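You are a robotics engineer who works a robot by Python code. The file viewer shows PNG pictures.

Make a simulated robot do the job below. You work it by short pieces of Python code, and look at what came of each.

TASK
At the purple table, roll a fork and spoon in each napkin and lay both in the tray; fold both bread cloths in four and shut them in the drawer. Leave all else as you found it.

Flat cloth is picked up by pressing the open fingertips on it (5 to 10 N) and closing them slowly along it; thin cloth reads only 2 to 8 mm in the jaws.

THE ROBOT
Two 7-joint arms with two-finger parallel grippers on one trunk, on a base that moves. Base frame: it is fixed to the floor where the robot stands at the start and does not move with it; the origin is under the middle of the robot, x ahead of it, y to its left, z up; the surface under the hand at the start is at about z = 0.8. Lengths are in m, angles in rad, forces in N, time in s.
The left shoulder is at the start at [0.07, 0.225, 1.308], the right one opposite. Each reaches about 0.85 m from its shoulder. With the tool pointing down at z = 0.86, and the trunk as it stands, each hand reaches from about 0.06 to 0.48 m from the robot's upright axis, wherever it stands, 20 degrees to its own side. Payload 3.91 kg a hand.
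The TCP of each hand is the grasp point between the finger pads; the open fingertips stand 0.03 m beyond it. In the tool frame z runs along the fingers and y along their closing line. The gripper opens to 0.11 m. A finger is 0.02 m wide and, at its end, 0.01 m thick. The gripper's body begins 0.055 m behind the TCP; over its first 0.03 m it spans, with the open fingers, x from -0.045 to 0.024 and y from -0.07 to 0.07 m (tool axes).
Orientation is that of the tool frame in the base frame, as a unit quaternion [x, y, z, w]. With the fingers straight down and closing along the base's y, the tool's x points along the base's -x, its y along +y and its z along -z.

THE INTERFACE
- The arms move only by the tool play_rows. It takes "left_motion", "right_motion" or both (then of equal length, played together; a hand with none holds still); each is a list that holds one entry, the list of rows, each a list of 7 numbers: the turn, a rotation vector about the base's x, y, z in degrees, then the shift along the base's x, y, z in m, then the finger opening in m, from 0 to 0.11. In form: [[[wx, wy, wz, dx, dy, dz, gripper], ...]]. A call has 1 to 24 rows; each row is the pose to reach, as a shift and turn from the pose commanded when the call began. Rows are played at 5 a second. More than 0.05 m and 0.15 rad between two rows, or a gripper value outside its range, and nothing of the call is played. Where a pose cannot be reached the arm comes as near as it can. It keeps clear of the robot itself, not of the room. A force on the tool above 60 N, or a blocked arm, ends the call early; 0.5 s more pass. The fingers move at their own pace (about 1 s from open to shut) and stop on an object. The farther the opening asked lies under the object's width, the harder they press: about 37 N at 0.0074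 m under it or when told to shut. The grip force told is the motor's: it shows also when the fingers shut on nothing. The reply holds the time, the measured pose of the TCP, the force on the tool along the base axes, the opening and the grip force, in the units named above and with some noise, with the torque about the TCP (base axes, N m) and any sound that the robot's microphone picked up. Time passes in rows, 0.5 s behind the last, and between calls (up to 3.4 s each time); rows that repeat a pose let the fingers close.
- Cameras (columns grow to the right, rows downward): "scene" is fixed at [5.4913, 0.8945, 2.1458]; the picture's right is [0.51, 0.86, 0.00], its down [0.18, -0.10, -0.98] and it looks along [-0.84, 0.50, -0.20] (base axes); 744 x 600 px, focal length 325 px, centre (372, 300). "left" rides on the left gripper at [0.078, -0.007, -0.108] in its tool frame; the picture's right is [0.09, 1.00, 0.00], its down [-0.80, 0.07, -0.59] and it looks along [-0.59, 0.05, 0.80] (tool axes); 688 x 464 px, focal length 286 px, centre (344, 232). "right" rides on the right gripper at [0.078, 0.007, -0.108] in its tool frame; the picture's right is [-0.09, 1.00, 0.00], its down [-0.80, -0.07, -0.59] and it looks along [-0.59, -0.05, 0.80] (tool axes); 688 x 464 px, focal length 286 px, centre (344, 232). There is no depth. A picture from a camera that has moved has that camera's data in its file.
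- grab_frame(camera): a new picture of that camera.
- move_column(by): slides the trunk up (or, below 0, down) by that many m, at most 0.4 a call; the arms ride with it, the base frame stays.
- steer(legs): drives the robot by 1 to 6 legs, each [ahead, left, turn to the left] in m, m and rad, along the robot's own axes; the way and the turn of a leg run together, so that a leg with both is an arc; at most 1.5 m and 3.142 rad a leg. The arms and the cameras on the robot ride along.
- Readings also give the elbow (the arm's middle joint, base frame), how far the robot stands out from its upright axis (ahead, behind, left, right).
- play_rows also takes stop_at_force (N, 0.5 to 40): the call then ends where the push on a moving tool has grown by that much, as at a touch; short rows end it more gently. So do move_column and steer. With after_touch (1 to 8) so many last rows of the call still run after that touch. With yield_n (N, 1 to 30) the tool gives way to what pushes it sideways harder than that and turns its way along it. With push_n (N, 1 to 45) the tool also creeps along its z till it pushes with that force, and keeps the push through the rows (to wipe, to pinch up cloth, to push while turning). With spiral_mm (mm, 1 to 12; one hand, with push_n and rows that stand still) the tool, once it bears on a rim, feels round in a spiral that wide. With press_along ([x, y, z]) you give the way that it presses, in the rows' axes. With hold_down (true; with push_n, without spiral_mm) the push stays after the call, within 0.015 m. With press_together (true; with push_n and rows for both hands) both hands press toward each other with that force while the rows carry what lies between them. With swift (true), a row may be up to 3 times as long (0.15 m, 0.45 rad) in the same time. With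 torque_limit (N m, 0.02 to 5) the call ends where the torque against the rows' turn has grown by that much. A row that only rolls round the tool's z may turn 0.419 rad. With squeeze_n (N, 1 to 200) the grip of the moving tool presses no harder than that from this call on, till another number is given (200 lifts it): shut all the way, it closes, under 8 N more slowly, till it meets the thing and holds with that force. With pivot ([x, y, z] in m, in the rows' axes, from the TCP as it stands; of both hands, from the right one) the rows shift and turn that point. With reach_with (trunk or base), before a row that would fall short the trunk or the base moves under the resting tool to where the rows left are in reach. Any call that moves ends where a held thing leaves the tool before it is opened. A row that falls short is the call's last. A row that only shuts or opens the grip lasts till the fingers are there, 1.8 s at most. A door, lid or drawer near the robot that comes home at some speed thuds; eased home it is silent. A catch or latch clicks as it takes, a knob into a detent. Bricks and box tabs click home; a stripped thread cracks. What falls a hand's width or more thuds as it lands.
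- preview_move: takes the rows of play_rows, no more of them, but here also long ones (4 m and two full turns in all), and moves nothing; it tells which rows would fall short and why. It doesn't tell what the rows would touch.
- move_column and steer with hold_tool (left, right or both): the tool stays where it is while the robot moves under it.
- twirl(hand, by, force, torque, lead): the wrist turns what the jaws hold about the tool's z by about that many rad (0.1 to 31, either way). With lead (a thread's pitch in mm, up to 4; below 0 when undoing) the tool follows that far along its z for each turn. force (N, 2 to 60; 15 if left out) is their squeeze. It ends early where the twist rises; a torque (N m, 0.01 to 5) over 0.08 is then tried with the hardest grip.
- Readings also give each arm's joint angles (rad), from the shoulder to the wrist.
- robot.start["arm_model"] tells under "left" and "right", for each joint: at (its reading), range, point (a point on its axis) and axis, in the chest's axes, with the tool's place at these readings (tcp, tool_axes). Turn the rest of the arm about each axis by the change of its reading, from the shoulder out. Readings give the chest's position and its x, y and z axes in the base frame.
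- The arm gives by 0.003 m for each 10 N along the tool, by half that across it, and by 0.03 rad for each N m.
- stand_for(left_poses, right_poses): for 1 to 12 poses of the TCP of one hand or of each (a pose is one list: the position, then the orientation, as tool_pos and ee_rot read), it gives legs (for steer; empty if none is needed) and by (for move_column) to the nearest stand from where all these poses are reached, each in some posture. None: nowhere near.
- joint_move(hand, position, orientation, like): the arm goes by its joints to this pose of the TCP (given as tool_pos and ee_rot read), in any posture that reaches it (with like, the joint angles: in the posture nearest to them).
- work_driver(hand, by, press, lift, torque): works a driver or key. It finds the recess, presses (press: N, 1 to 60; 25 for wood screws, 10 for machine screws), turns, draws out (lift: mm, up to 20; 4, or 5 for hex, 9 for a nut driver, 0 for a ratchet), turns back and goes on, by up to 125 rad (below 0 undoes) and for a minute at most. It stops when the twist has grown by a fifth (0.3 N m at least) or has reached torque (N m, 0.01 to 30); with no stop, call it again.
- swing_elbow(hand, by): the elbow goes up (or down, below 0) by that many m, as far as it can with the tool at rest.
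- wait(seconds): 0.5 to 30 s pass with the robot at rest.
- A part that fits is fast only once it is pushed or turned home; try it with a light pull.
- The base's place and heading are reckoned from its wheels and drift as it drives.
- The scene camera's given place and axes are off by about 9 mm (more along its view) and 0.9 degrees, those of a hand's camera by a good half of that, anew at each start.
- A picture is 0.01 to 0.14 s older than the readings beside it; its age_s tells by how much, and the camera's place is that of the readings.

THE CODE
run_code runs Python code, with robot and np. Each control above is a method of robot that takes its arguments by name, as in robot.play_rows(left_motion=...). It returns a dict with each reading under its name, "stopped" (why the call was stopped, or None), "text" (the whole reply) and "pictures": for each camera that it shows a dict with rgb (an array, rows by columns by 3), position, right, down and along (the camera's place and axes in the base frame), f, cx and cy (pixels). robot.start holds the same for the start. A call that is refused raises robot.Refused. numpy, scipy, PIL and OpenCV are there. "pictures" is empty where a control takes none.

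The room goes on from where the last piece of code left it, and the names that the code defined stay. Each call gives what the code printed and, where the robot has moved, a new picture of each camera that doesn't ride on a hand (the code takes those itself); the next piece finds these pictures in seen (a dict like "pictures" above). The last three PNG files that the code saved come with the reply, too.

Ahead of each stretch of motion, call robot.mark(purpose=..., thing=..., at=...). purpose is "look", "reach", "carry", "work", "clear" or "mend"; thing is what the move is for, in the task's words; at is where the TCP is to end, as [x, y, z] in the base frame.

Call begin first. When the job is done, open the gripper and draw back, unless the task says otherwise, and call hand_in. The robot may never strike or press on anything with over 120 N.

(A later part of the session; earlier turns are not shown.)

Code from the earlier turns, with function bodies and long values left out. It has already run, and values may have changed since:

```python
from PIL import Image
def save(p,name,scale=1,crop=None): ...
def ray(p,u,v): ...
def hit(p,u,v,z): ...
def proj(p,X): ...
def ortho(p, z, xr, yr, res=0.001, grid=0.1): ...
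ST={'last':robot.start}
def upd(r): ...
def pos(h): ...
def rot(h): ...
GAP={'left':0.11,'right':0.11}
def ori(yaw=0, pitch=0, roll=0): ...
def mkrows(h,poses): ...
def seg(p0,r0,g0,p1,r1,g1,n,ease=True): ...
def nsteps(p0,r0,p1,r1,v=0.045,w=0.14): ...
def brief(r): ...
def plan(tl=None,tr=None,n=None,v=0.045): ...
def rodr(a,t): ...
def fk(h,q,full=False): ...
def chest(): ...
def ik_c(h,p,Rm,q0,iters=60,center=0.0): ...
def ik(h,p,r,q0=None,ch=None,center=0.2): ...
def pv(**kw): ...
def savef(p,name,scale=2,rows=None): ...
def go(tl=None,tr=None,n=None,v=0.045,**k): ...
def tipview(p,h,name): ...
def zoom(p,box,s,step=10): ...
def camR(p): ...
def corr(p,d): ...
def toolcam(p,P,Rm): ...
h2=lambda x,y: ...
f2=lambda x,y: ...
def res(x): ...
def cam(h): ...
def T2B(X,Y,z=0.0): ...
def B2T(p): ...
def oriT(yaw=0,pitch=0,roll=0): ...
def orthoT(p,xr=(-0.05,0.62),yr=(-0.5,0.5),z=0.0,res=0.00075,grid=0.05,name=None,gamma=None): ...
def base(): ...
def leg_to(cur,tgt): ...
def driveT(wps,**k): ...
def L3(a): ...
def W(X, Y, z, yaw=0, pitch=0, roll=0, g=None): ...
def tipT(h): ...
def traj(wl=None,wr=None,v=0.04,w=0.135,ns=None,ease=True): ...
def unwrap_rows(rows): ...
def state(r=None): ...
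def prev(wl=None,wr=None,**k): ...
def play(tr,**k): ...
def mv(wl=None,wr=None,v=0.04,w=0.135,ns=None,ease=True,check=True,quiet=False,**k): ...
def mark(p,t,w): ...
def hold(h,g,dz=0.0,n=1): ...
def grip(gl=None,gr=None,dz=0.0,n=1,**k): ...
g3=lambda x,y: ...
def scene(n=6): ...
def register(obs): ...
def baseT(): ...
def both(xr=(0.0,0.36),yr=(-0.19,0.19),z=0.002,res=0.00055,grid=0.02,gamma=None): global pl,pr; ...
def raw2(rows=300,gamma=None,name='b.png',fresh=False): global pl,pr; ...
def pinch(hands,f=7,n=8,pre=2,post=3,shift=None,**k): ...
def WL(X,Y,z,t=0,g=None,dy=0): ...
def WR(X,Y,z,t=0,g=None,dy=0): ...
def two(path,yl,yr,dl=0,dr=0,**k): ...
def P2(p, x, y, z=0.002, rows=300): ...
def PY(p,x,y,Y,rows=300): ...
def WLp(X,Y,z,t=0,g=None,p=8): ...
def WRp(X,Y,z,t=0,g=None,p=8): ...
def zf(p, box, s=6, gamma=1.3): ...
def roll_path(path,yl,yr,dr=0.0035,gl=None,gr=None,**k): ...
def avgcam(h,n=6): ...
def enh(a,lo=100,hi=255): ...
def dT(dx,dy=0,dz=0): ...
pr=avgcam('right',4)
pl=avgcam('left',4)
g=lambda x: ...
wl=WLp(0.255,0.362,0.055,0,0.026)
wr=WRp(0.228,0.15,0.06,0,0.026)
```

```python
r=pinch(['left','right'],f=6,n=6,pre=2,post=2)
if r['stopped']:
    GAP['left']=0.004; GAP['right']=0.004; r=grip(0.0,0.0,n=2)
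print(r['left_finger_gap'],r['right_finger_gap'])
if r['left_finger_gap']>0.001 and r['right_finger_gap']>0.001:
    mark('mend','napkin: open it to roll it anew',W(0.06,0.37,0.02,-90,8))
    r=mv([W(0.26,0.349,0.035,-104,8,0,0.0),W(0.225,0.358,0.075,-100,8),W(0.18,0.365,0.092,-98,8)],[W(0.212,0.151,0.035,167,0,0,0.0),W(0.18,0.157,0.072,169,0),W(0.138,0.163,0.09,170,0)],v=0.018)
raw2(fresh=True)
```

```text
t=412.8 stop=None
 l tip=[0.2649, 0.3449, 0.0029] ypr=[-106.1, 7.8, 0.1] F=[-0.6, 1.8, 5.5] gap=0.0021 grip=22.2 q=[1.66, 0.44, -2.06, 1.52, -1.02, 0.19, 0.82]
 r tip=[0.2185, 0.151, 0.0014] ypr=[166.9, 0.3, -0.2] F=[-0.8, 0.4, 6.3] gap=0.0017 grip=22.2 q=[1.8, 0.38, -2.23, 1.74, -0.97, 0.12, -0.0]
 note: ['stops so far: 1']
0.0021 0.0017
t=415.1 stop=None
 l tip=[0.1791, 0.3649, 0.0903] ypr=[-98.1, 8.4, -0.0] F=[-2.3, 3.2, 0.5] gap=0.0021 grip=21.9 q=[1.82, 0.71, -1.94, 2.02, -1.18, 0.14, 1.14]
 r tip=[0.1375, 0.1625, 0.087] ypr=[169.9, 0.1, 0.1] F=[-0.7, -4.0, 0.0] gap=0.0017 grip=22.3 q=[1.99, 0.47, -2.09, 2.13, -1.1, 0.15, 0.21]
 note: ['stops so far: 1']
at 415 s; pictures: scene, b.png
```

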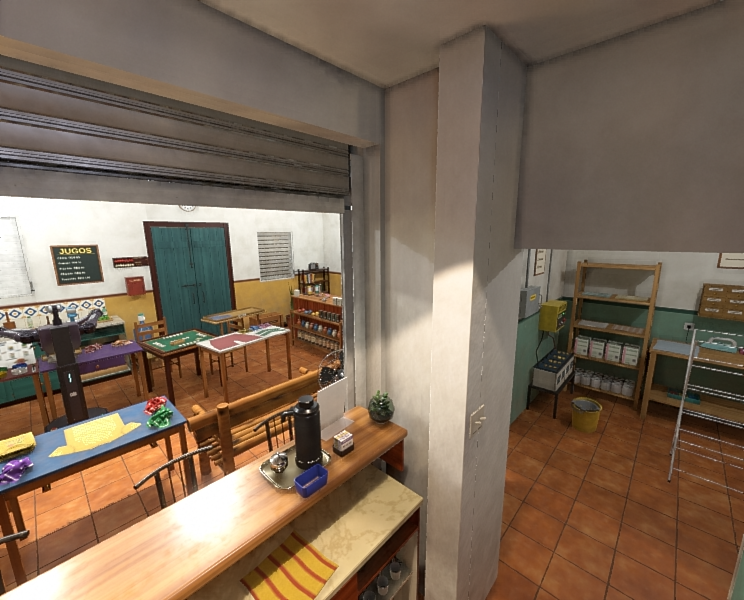

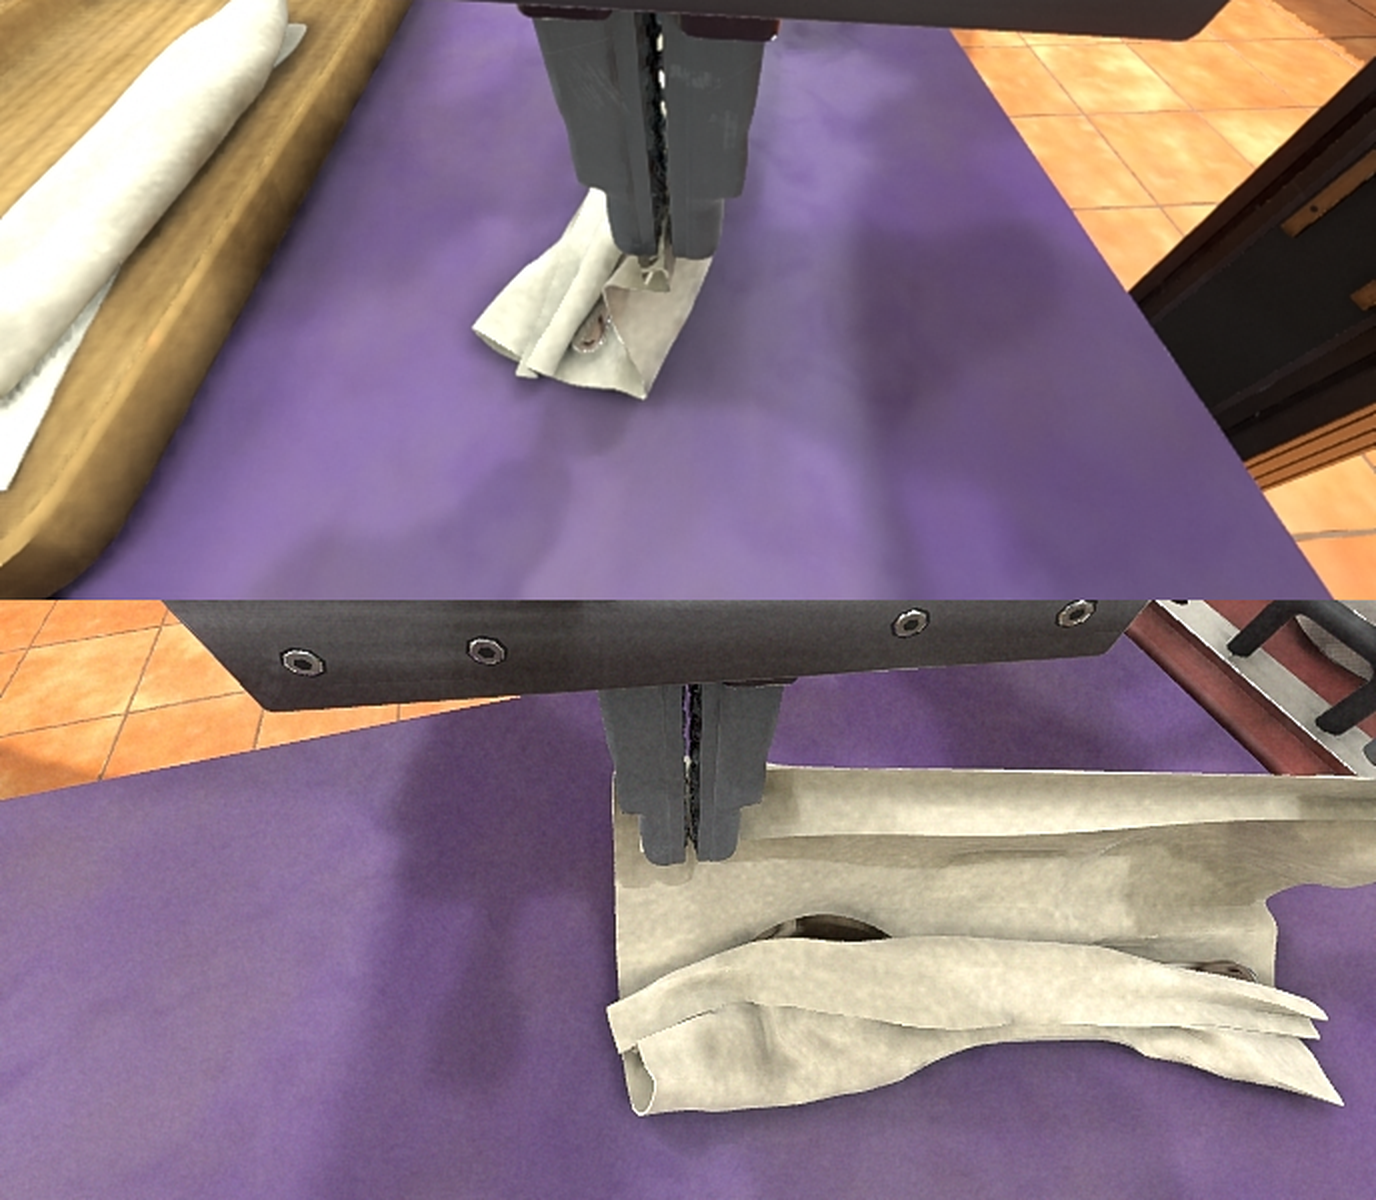

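```python
pr=avgcam('right',3); pl=avgcam('left',3)
a=orthoT(pr,(0.08,0.28),(0.10,0.42),0.012,0.0003,0.02,gamma=1.4)
b=orthoT(pl,(0.08,0.28),(0.30,0.42),0.004,0.0003,0.02,gamma=1.4)
Image.fromarray(np.hstack([b,a])).save('a.png')
Image.fromarray(zf(pr,(560,140,1376,540),3.6)).save('b.png')
```

```text
at 415 s; pictures: a.png, b.png
```

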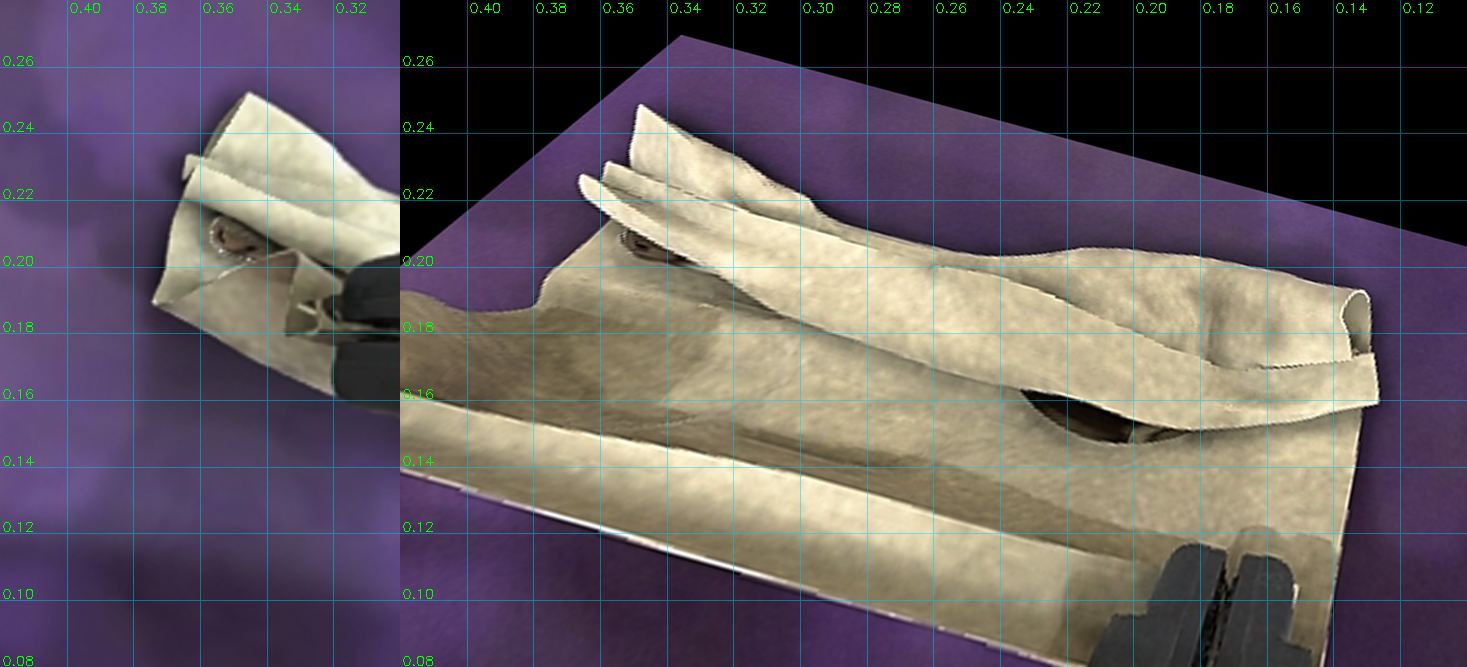

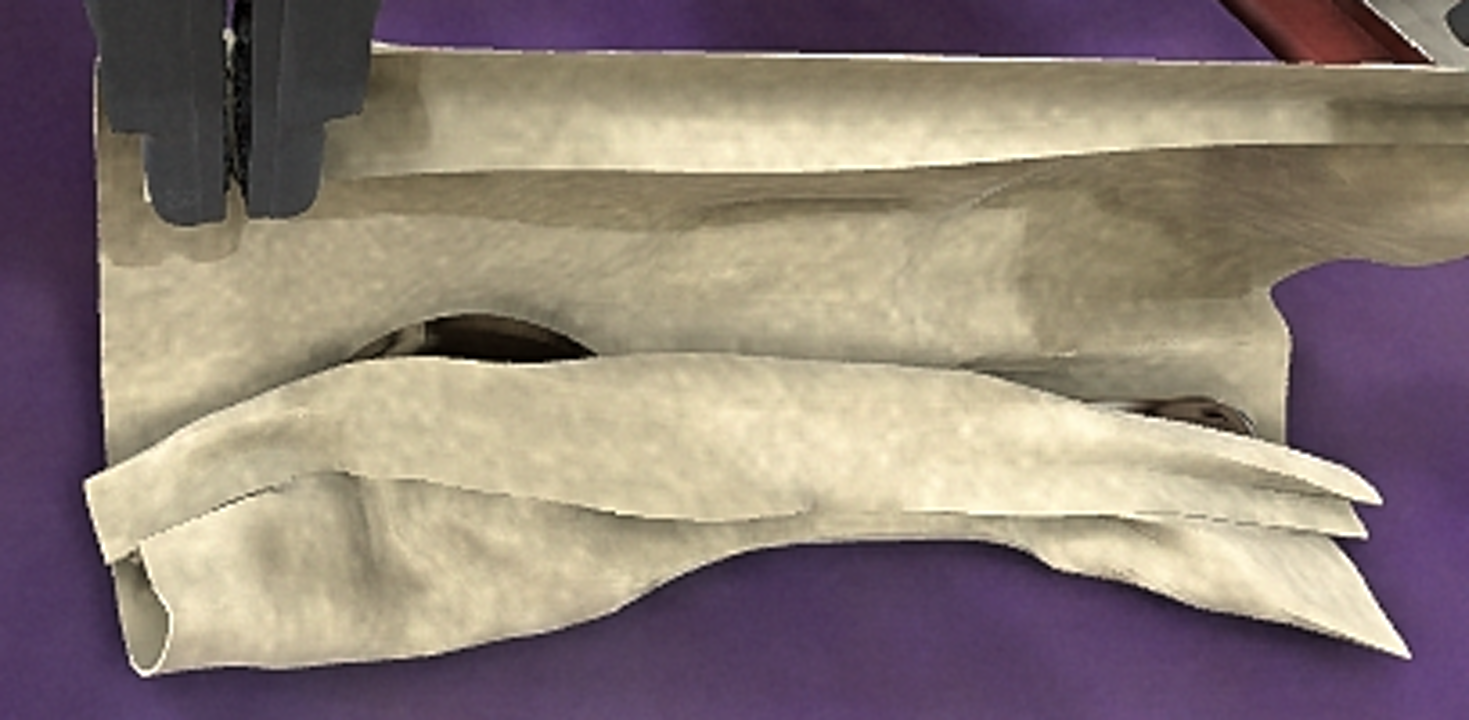

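```python
r=mv([W(0.135,0.37,0.078,-95,8),W(0.09,0.373,0.038,-92,8),W(0.07,0.374,0.014,-90,8),W(0.05,0.375,0.009,-90,8)],[W(0.095,0.167,0.073,173,0),W(0.058,0.17,0.036,177,0),W(0.045,0.171,0.014,179,0),W(0.038,0.171,0.009,180,0)],v=0.016)
raw2(fresh=True)
both((0.0,0.28),(0.08,0.46))
```

```text
t=417.8 stop=None
 l tip=[0.0506, 0.3754, 0.0087] ypr=[-89.9, 7.7, -0.1] F=[-3.8, 2.5, 0.6] gap=0.0021 grip=21.8 q=[1.62, 0.81, -2.07, 2.35, -1.06, -0.28, 1.43]
 r tip=[0.0381, 0.1714, 0.0092] ypr=[179.8, -0.0, -0.1] F=[-0.6, -1.3, 1.3] gap=0.0017 grip=22.9 q=[1.8, 0.34, -2.19, 2.3, -1.01, -0.18, 0.28]
 note: ['stops so far: 1']
at 418 s; pictures: scene, b.png, a.png
```

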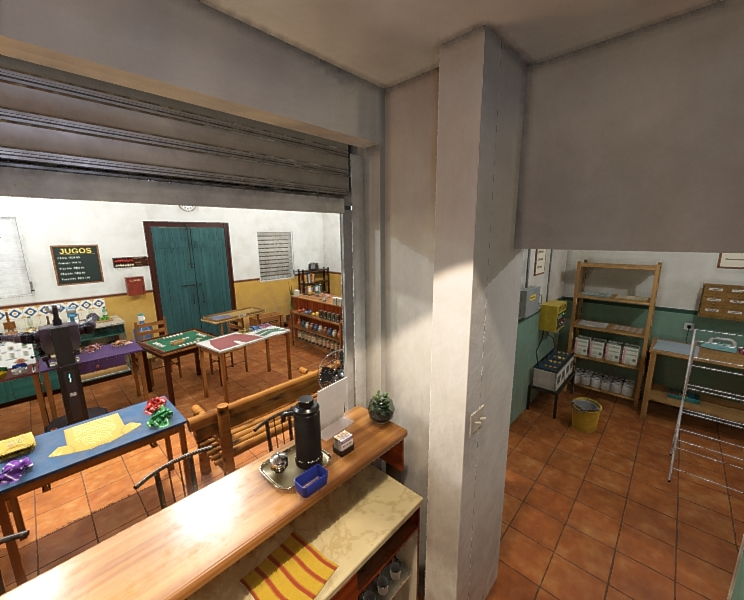

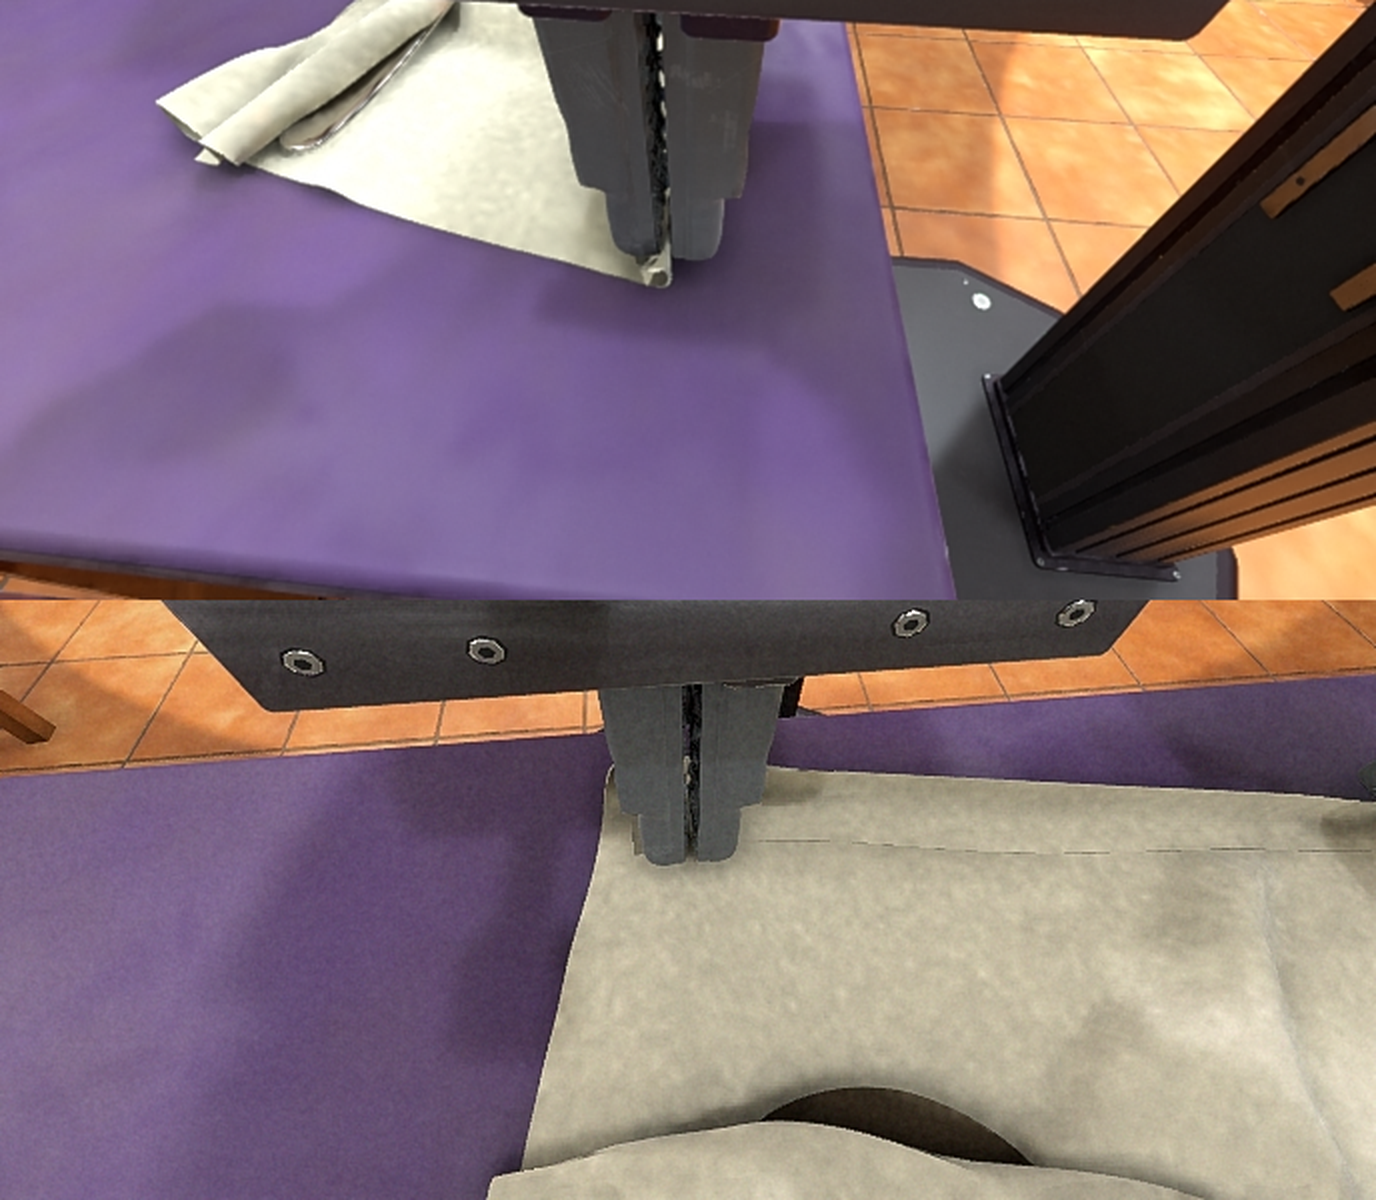

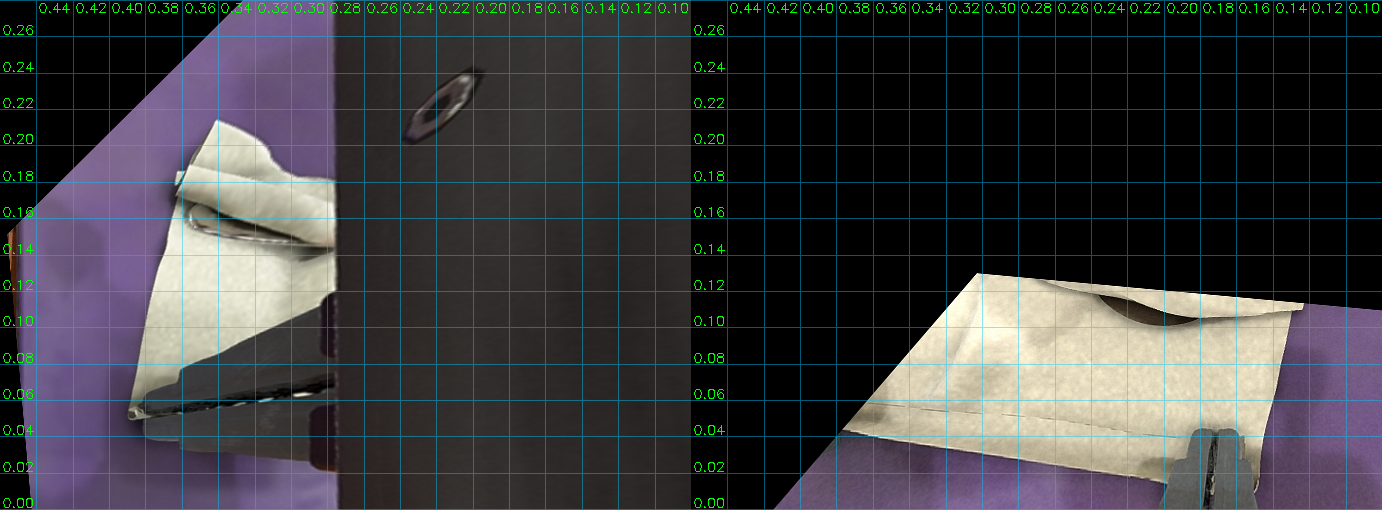

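```python
wl=W(0.176,0.352,0.055,-104,8,0,0.026); wr=W(0.12,0.14,0.055,80,8,0,0.026)
mark('reach','napkin inner hem',wl)
r=mv([W(0.047,0.375,0.009,-90,8,0,0.016),W(0.04,0.376,0.04,-90,8,0,0.022),W(0.11,0.365,0.06,-97,8,0,0.026),wl],[W(0.036,0.171,0.009,180,0,0,0.016),W(0.028,0.17,0.04,172,0,0,0.022),W(0.075,0.155,0.06,126,4,0,0.026),wr],v=0.025,ns=[3,None,None,None],ease=False)
raw2(fresh=True)
both((0.0,0.28),(0.08,0.46))
```

```text
t=421.8 stop=None
 l tip=[0.1764, 0.3518, 0.0547] ypr=[-103.7, 7.9, -0.1] F=[-1.0, 1.0, 1.2] gap=0.0260 grip=0.1 q=[1.75, 0.64, -1.98, 1.96, -1.12, 0.09, 1.05]
 r tip=[0.1201, 0.1389, 0.0549] ypr=[79.9, 8.0, 0.4] F=[-0.7, -3.1, -0.8] gap=0.0258 grip=0.0 q=[1.8, 0.75, -2.04, 2.23, -1.08, -0.05, 1.6]
 note: ['stops so far: 1']
at 422 s; pictures: scene, b.png, a.png
```

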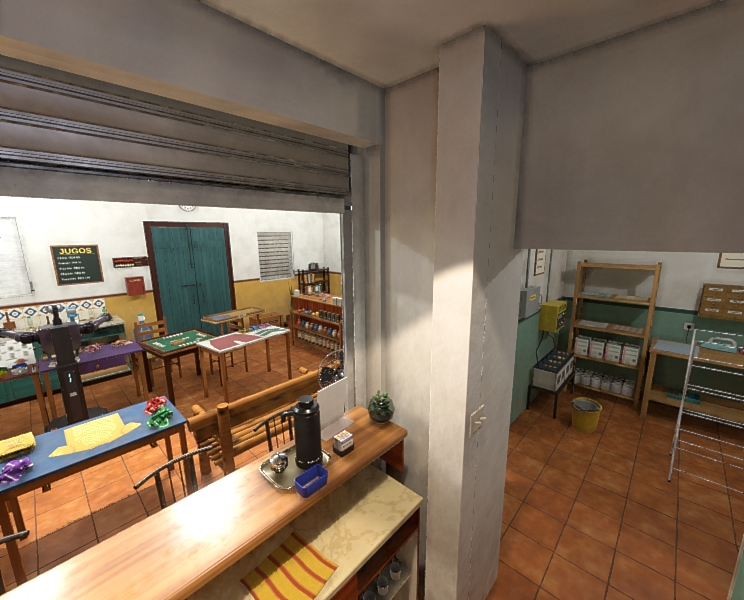

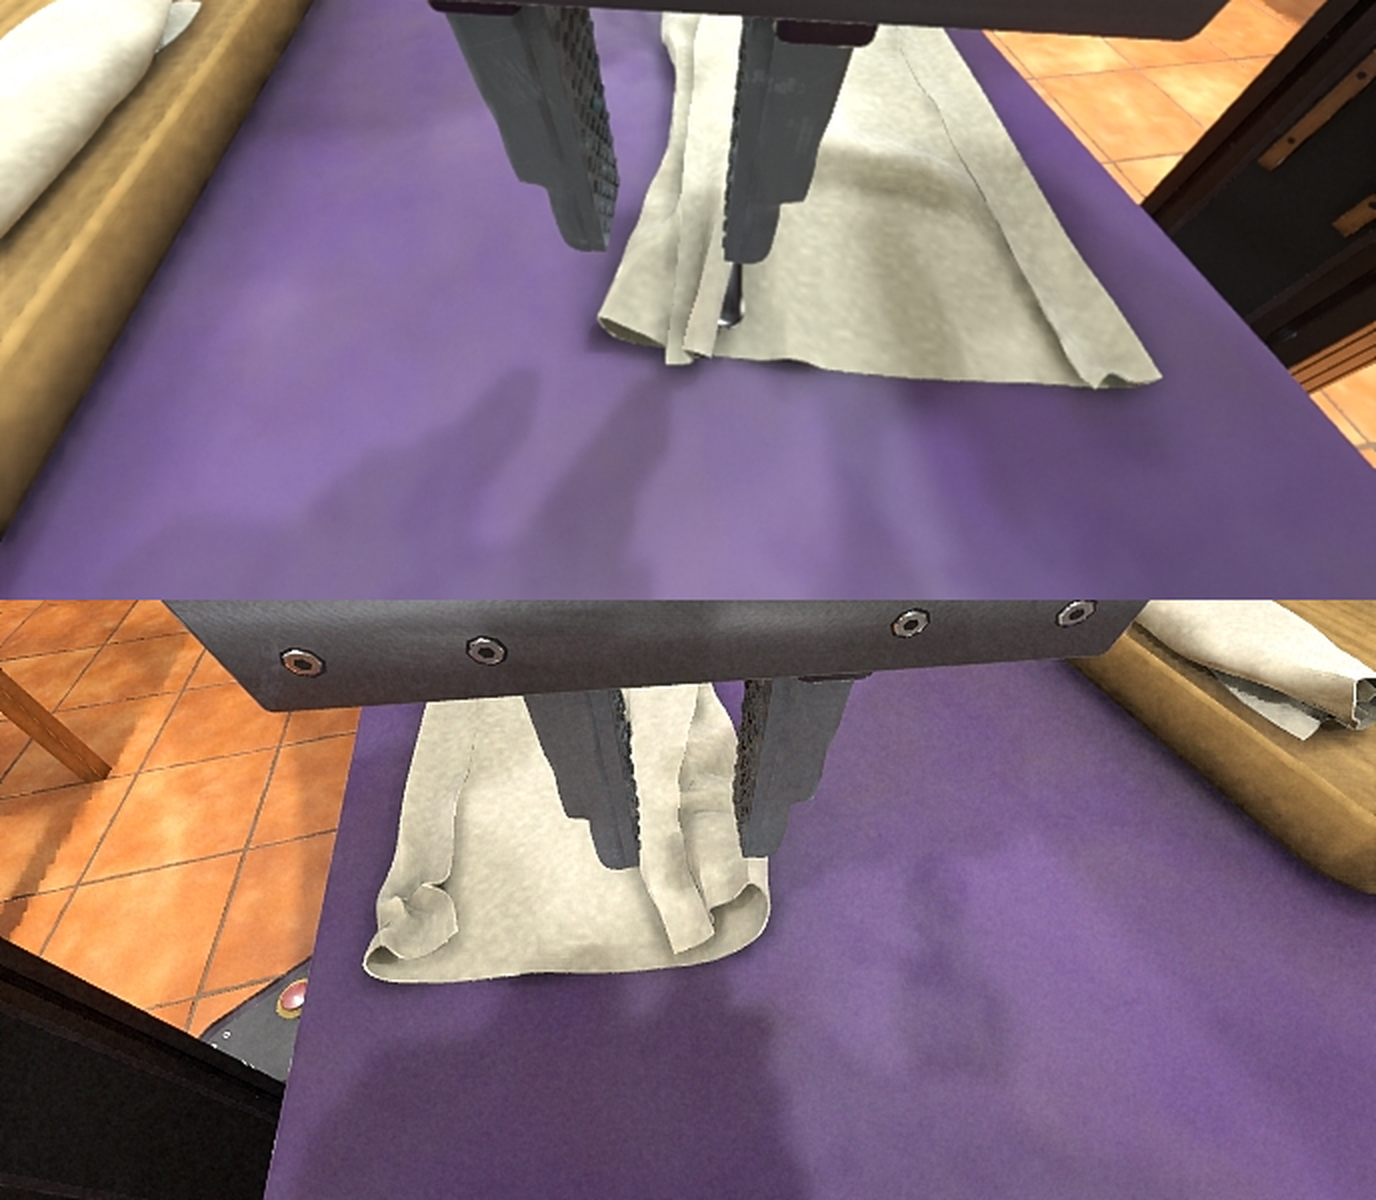

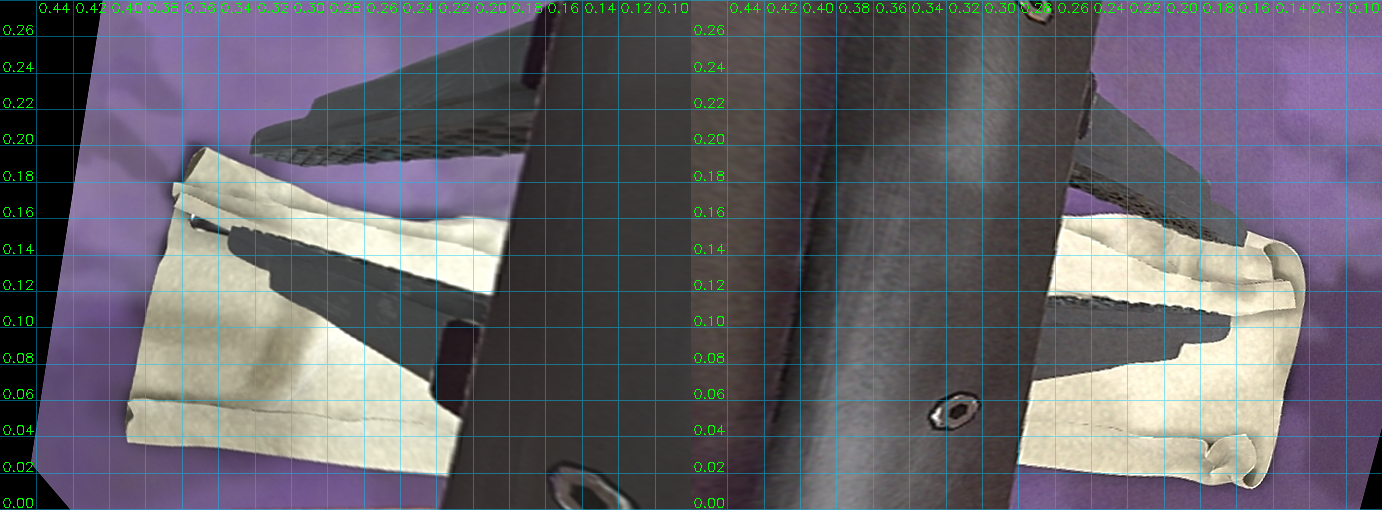

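```python
pr=avgcam('right',4); pl=avgcam('left',4)
Image.fromarray(np.hstack([zf(pl,(570,160,790,400),7,1.6),zf(pr,(600,160,820,400),7,1.6)])).save('a.png')
print([P2(pl,*q,z=0.008) for q in ((667,363),(690,362),(686,350),(712,356),(598,320),(728,325))])
print([P2(pr,*q,z=0.015) for q in ((675,952),(714,935),(712,910),(750,885),(770,910))])
```

```text
[array([0.18  , 0.3669, 0.008 ]), array([0.1735, 0.3676, 0.008 ]), array([0.1741, 0.3639, 0.008 ]), array([0.167 , 0.3668, 0.008 ]), array([0.1987, 0.3509, 0.008 ]), array([0.1605, 0.3582, 0.008 ])]
[array([0.1103, 0.1226, 0.015 ]), array([0.1233, 0.1246, 0.015 ]), array([0.1251, 0.1329, 0.015 ]), array([0.1399, 0.138 , 0.015 ]), array([0.1431, 0.1278, 0.015 ])]
at 422 s; pictures: a.png
```

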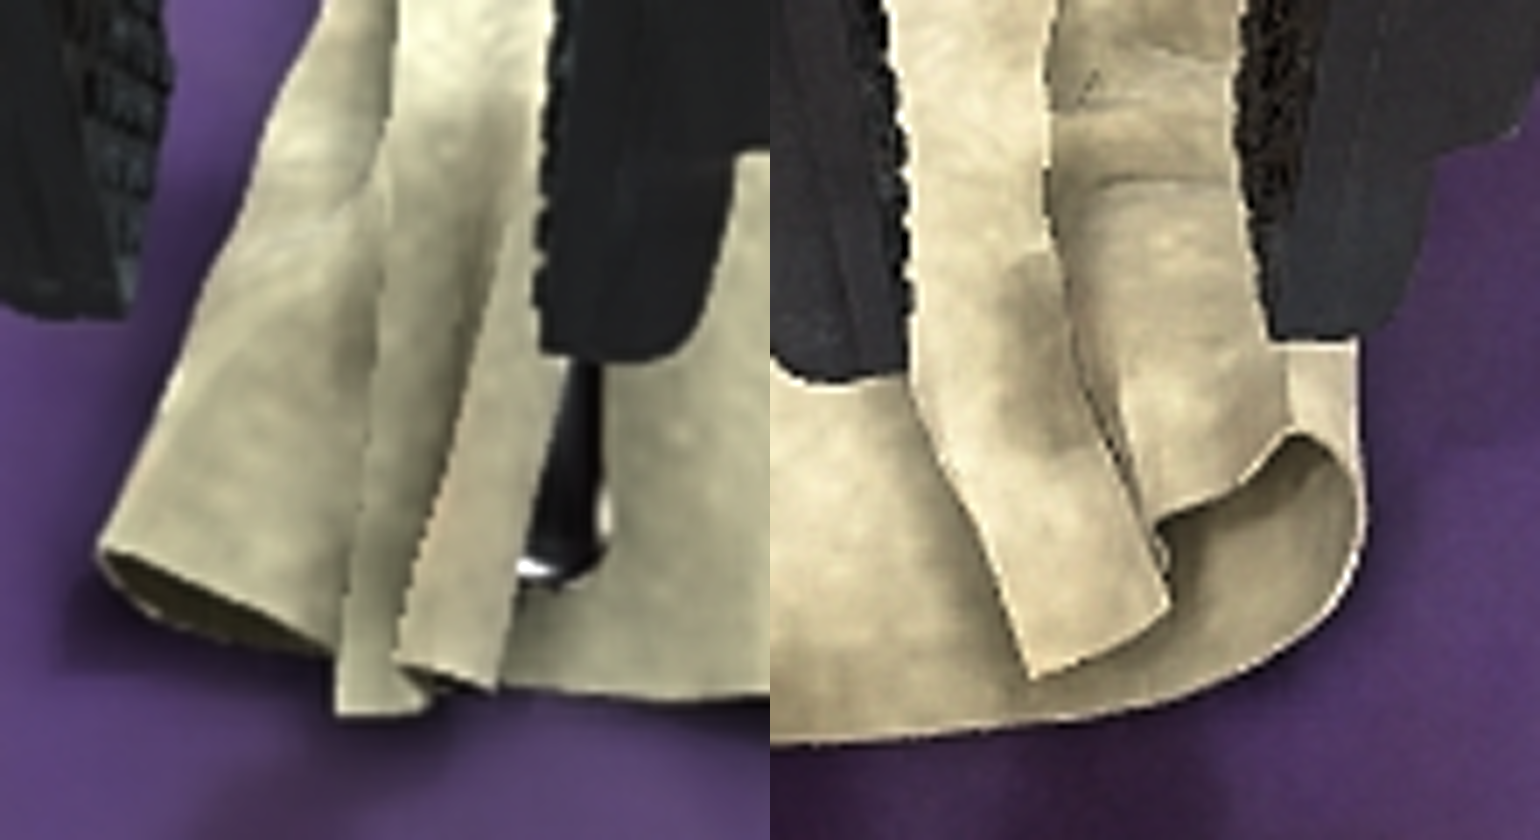

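```python
r=mv([W(0.174,0.367,0.025,-104,8,0,0.022),W(0.174,0.367,0.0045,-104,8,0,0.022)],[W(0.118,0.132,0.03,84,8,0,0.023),W(0.118,0.132,0.008,84,8,0,0.023)],v=0.015)
pr=avgcam('right',3); pl=avgcam('left',3)
raw2()
Image.fromarray(np.hstack([zf(pl,(550,130,790,330),6,1.4),zf(pr,(580,130,820,330),6,1.4)])).save('a.png')
```

```text
t=423.4 stop=None
 l tip=[0.1738, 0.3671, 0.0049] ypr=[-104.0, 8.1, -0.0] F=[-0.9, 2.1, -1.0] gap=0.0220 grip=0.0 q=[1.67, 0.66, -2.06, 1.92, -1.03, 0.01, 0.97]
 r tip=[0.1176, 0.132, 0.0082] ypr=[84.4, 8.1, -0.1] F=[-1.2, -0.3, -0.2] gap=0.0228 grip=0.1 q=[1.72, 0.74, -2.13, 2.17, -0.98, -0.15, 1.44]
 note: ['stops so far: 1']
at 423 s; pictures: scene, b.png, a.png
```

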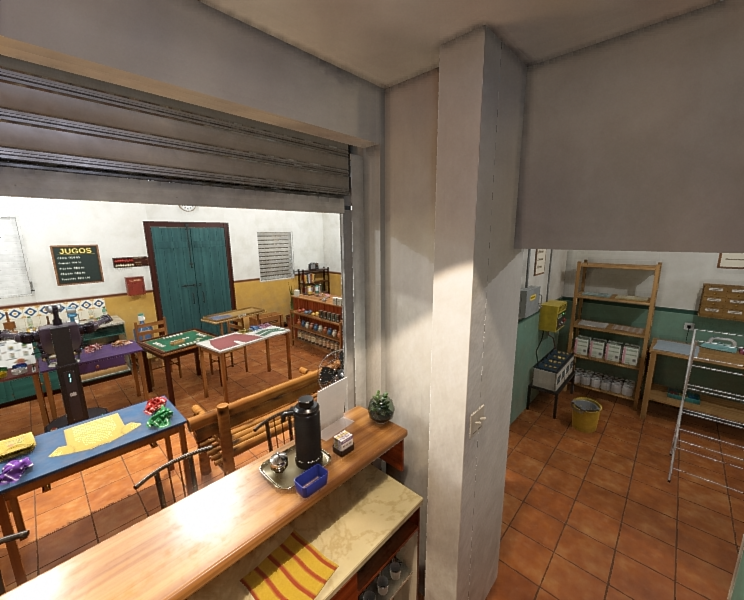

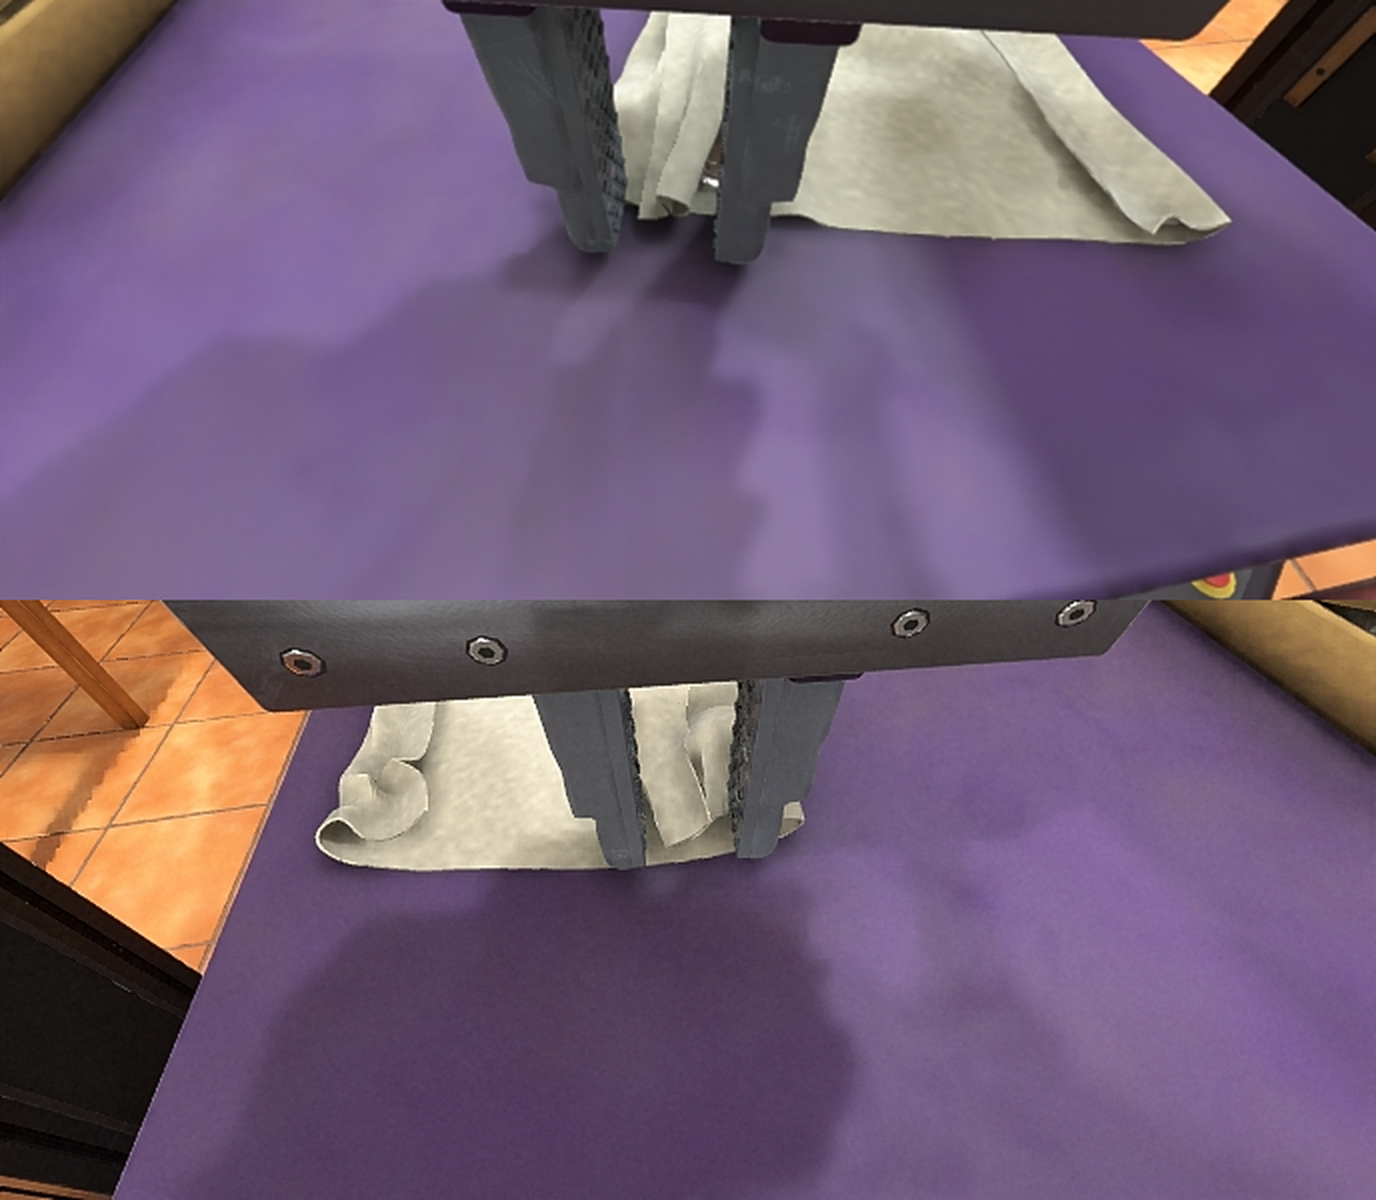

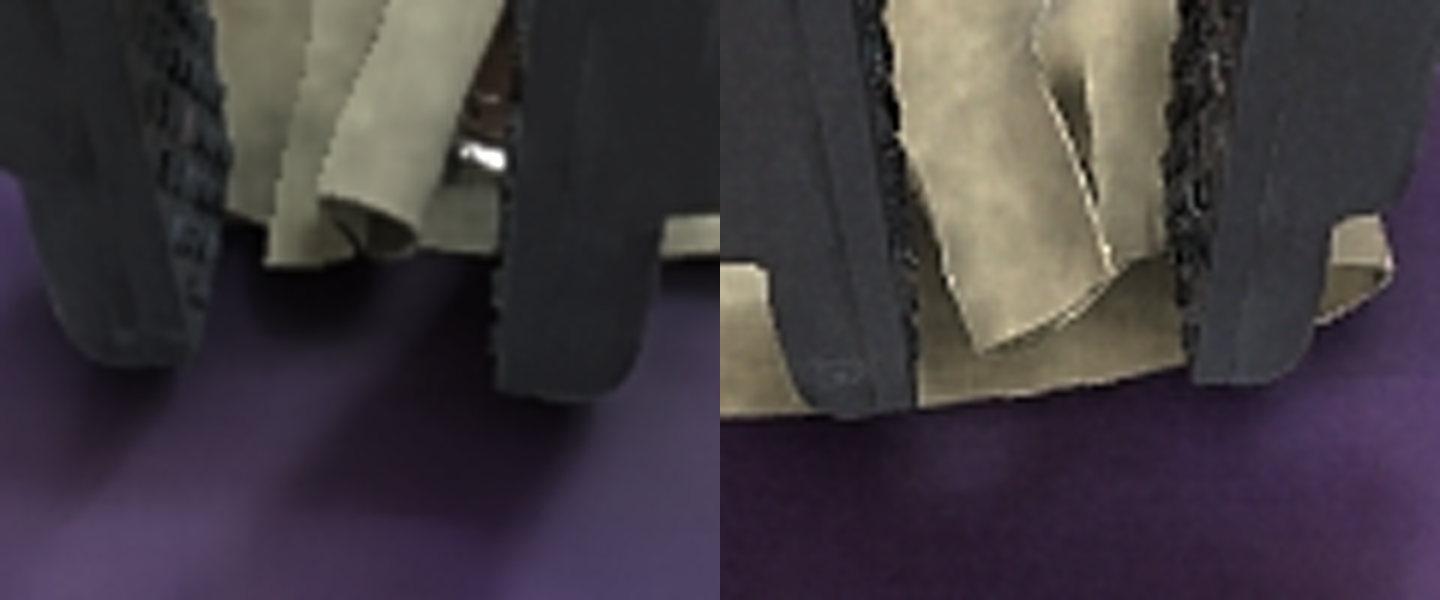

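```python
r=mv([W(0.174,0.367,0.0045,-104,8,0,0.0)]*2,[W(0.118,0.132,0.008,84,8,0,0.0)]*2,ns=[4,3],ease=False)
if r['left_finger_gap']>0.001 and r['right_finger_gap']>0.001:
    mark('work','napkin: draw it flat',WLp(0.29,0.39,0.008))
    r=mv([W(0.187,0.367,0.024,-103,8,0,0.0),W(0.21,0.369,0.028,-101,8),W(0.228,0.372,0.014,-98,8)],[W(0.132,0.131,0.033,84,8,0,0.0),W(0.168,0.131,0.036,86,8),W(0.2,0.131,0.014,88,8)],v=0.012)
raw2(fresh=True)
both((0.0,0.28),(0.08,0.46))
```

```text
t=425.6 stop=None
 l tip=[0.1734, 0.3669, 0.0049] ypr=[-104.0, 8.1, 0.1] F=[-2.2, 1.6, 0.0] gap=0.0021 grip=23.0 q=[1.67, 0.66, -2.05, 1.92, -1.03, 0.0, 0.97]
 r tip=[0.118, 0.1324, 0.0079] ypr=[83.9, 7.6, 0.0] F=[-0.7, -1.0, 0.2] gap=0.0017 grip=22.7 q=[1.72, 0.73, -2.13, 2.16, -0.99, -0.15, 1.46]
 note: ['stops so far: 1']
t=427.9 stop=None
 l tip=[0.2288, 0.3726, 0.013] ypr=[-98.2, 7.9, -0.3] F=[-1.6, 2.8, 0.1] gap=0.0021 grip=23.0 q=[1.67, 0.61, -2.02, 1.74, -1.06, 0.1, 0.97]
 r tip=[0.2006, 0.131, 0.0136] ypr=[88.1, 8.3, 0.1] F=[0.2, -0.2, 0.7] gap=0.0017 grip=22.7 q=[1.74, 0.66, -2.11, 1.89, -0.98, 0.04, 1.24]
 note: ['stops so far: 1']
at 428 s; pictures: scene, b.png, a.png
```

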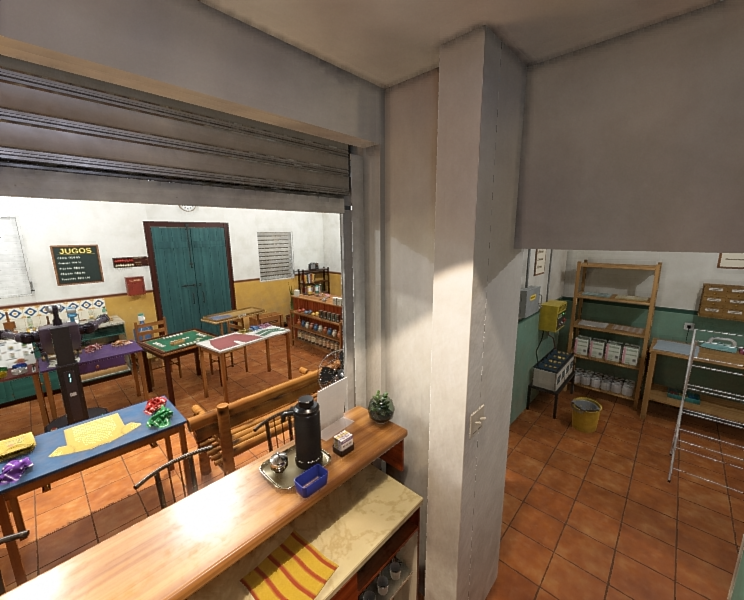

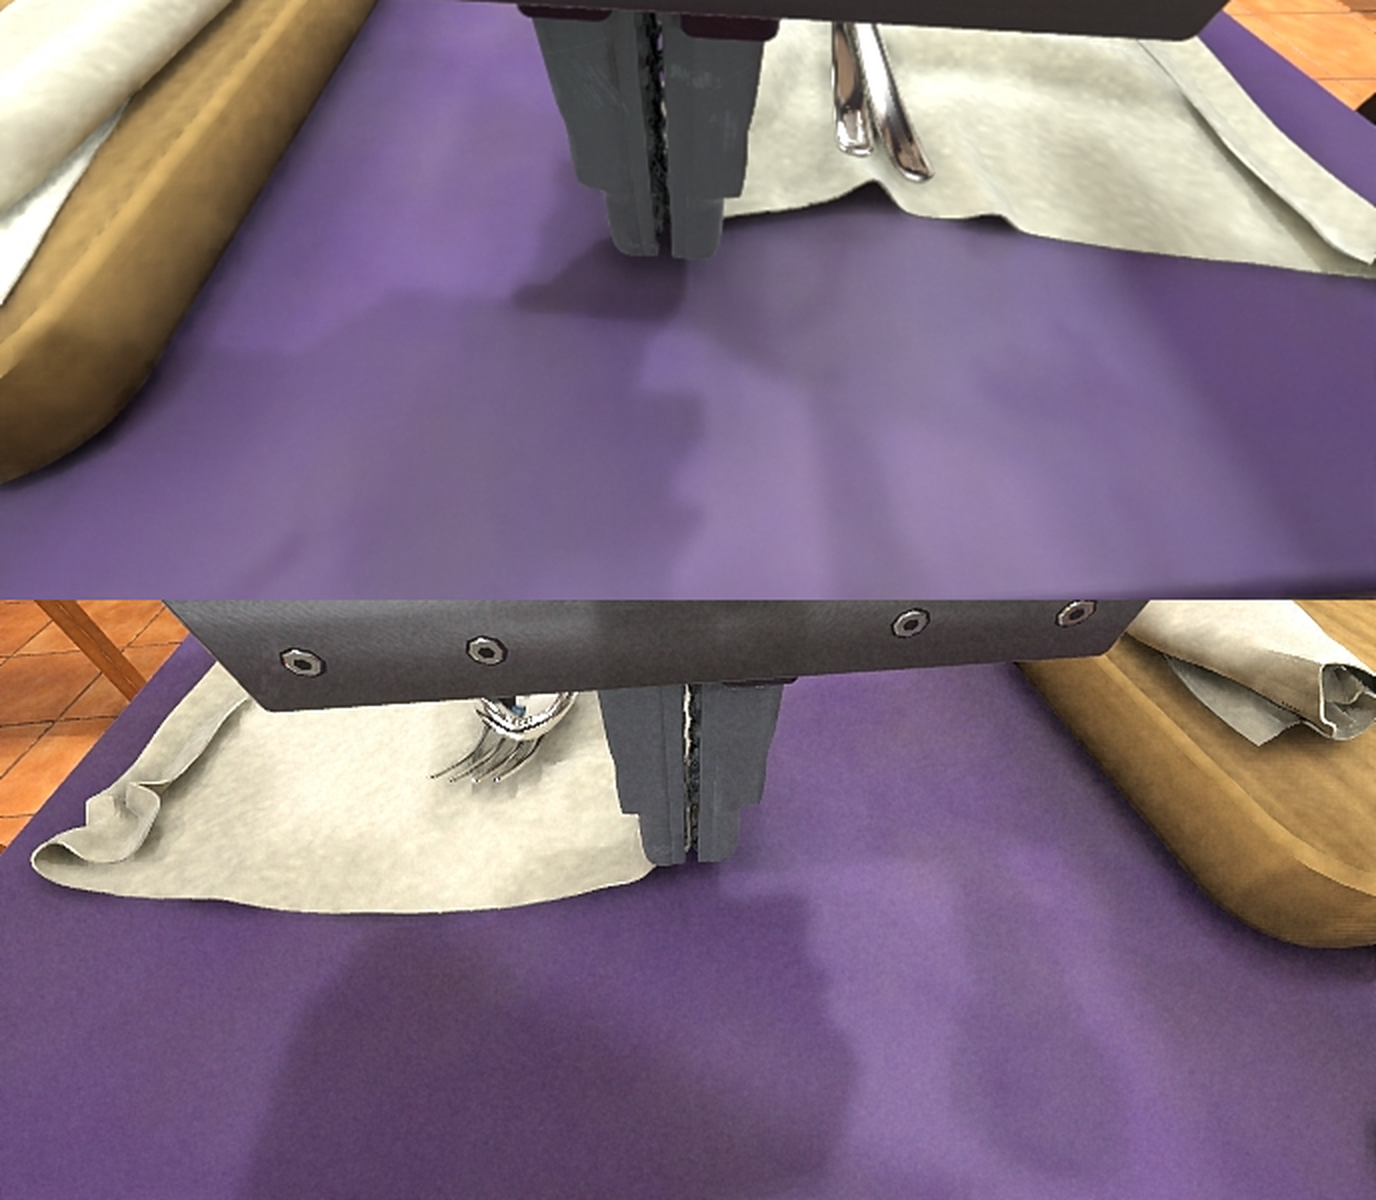

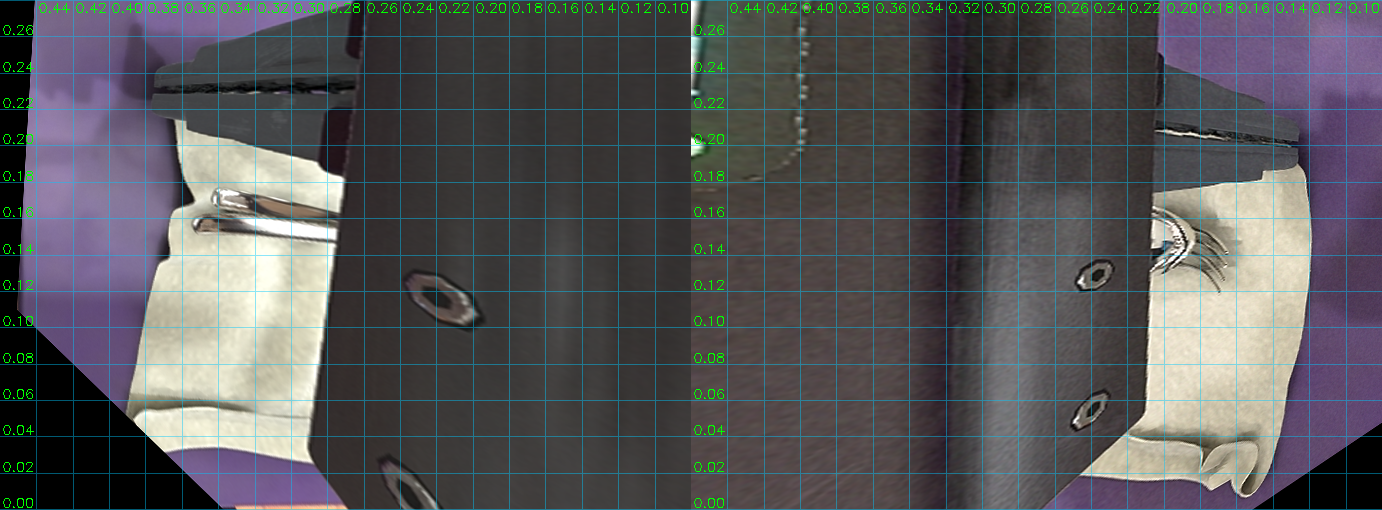

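```python
r=mv([W(0.25,0.379,0.009,-94,8),WLp(0.283,0.389,0.009)],[W(0.24,0.136,0.009,89,8),WRp(0.283,0.144,0.009)],v=0.012)
raw2(fresh=True)
both((0.0,0.3),(0.08,0.46))
```

```text
t=429.9 stop=None
 l tip=[0.2826, 0.3882, 0.009] ypr=[-90.2, 8.1, 0.3] F=[-0.1, 1.5, 1.4] gap=0.0021 grip=22.8 q=[1.66, 0.56, -2.03, 1.54, -1.04, 0.16, 0.98]
 r tip=[0.2827, 0.1439, 0.0095] ypr=[89.7, 7.6, -0.3] F=[-0.8, -1.2, -1.3] gap=0.0017 grip=22.5 q=[1.7, 0.48, -2.09, 1.54, -0.99, 0.18, 1.09]
 note: ['stops so far: 1']
at 430 s; pictures: scene, b.png, a.png
```

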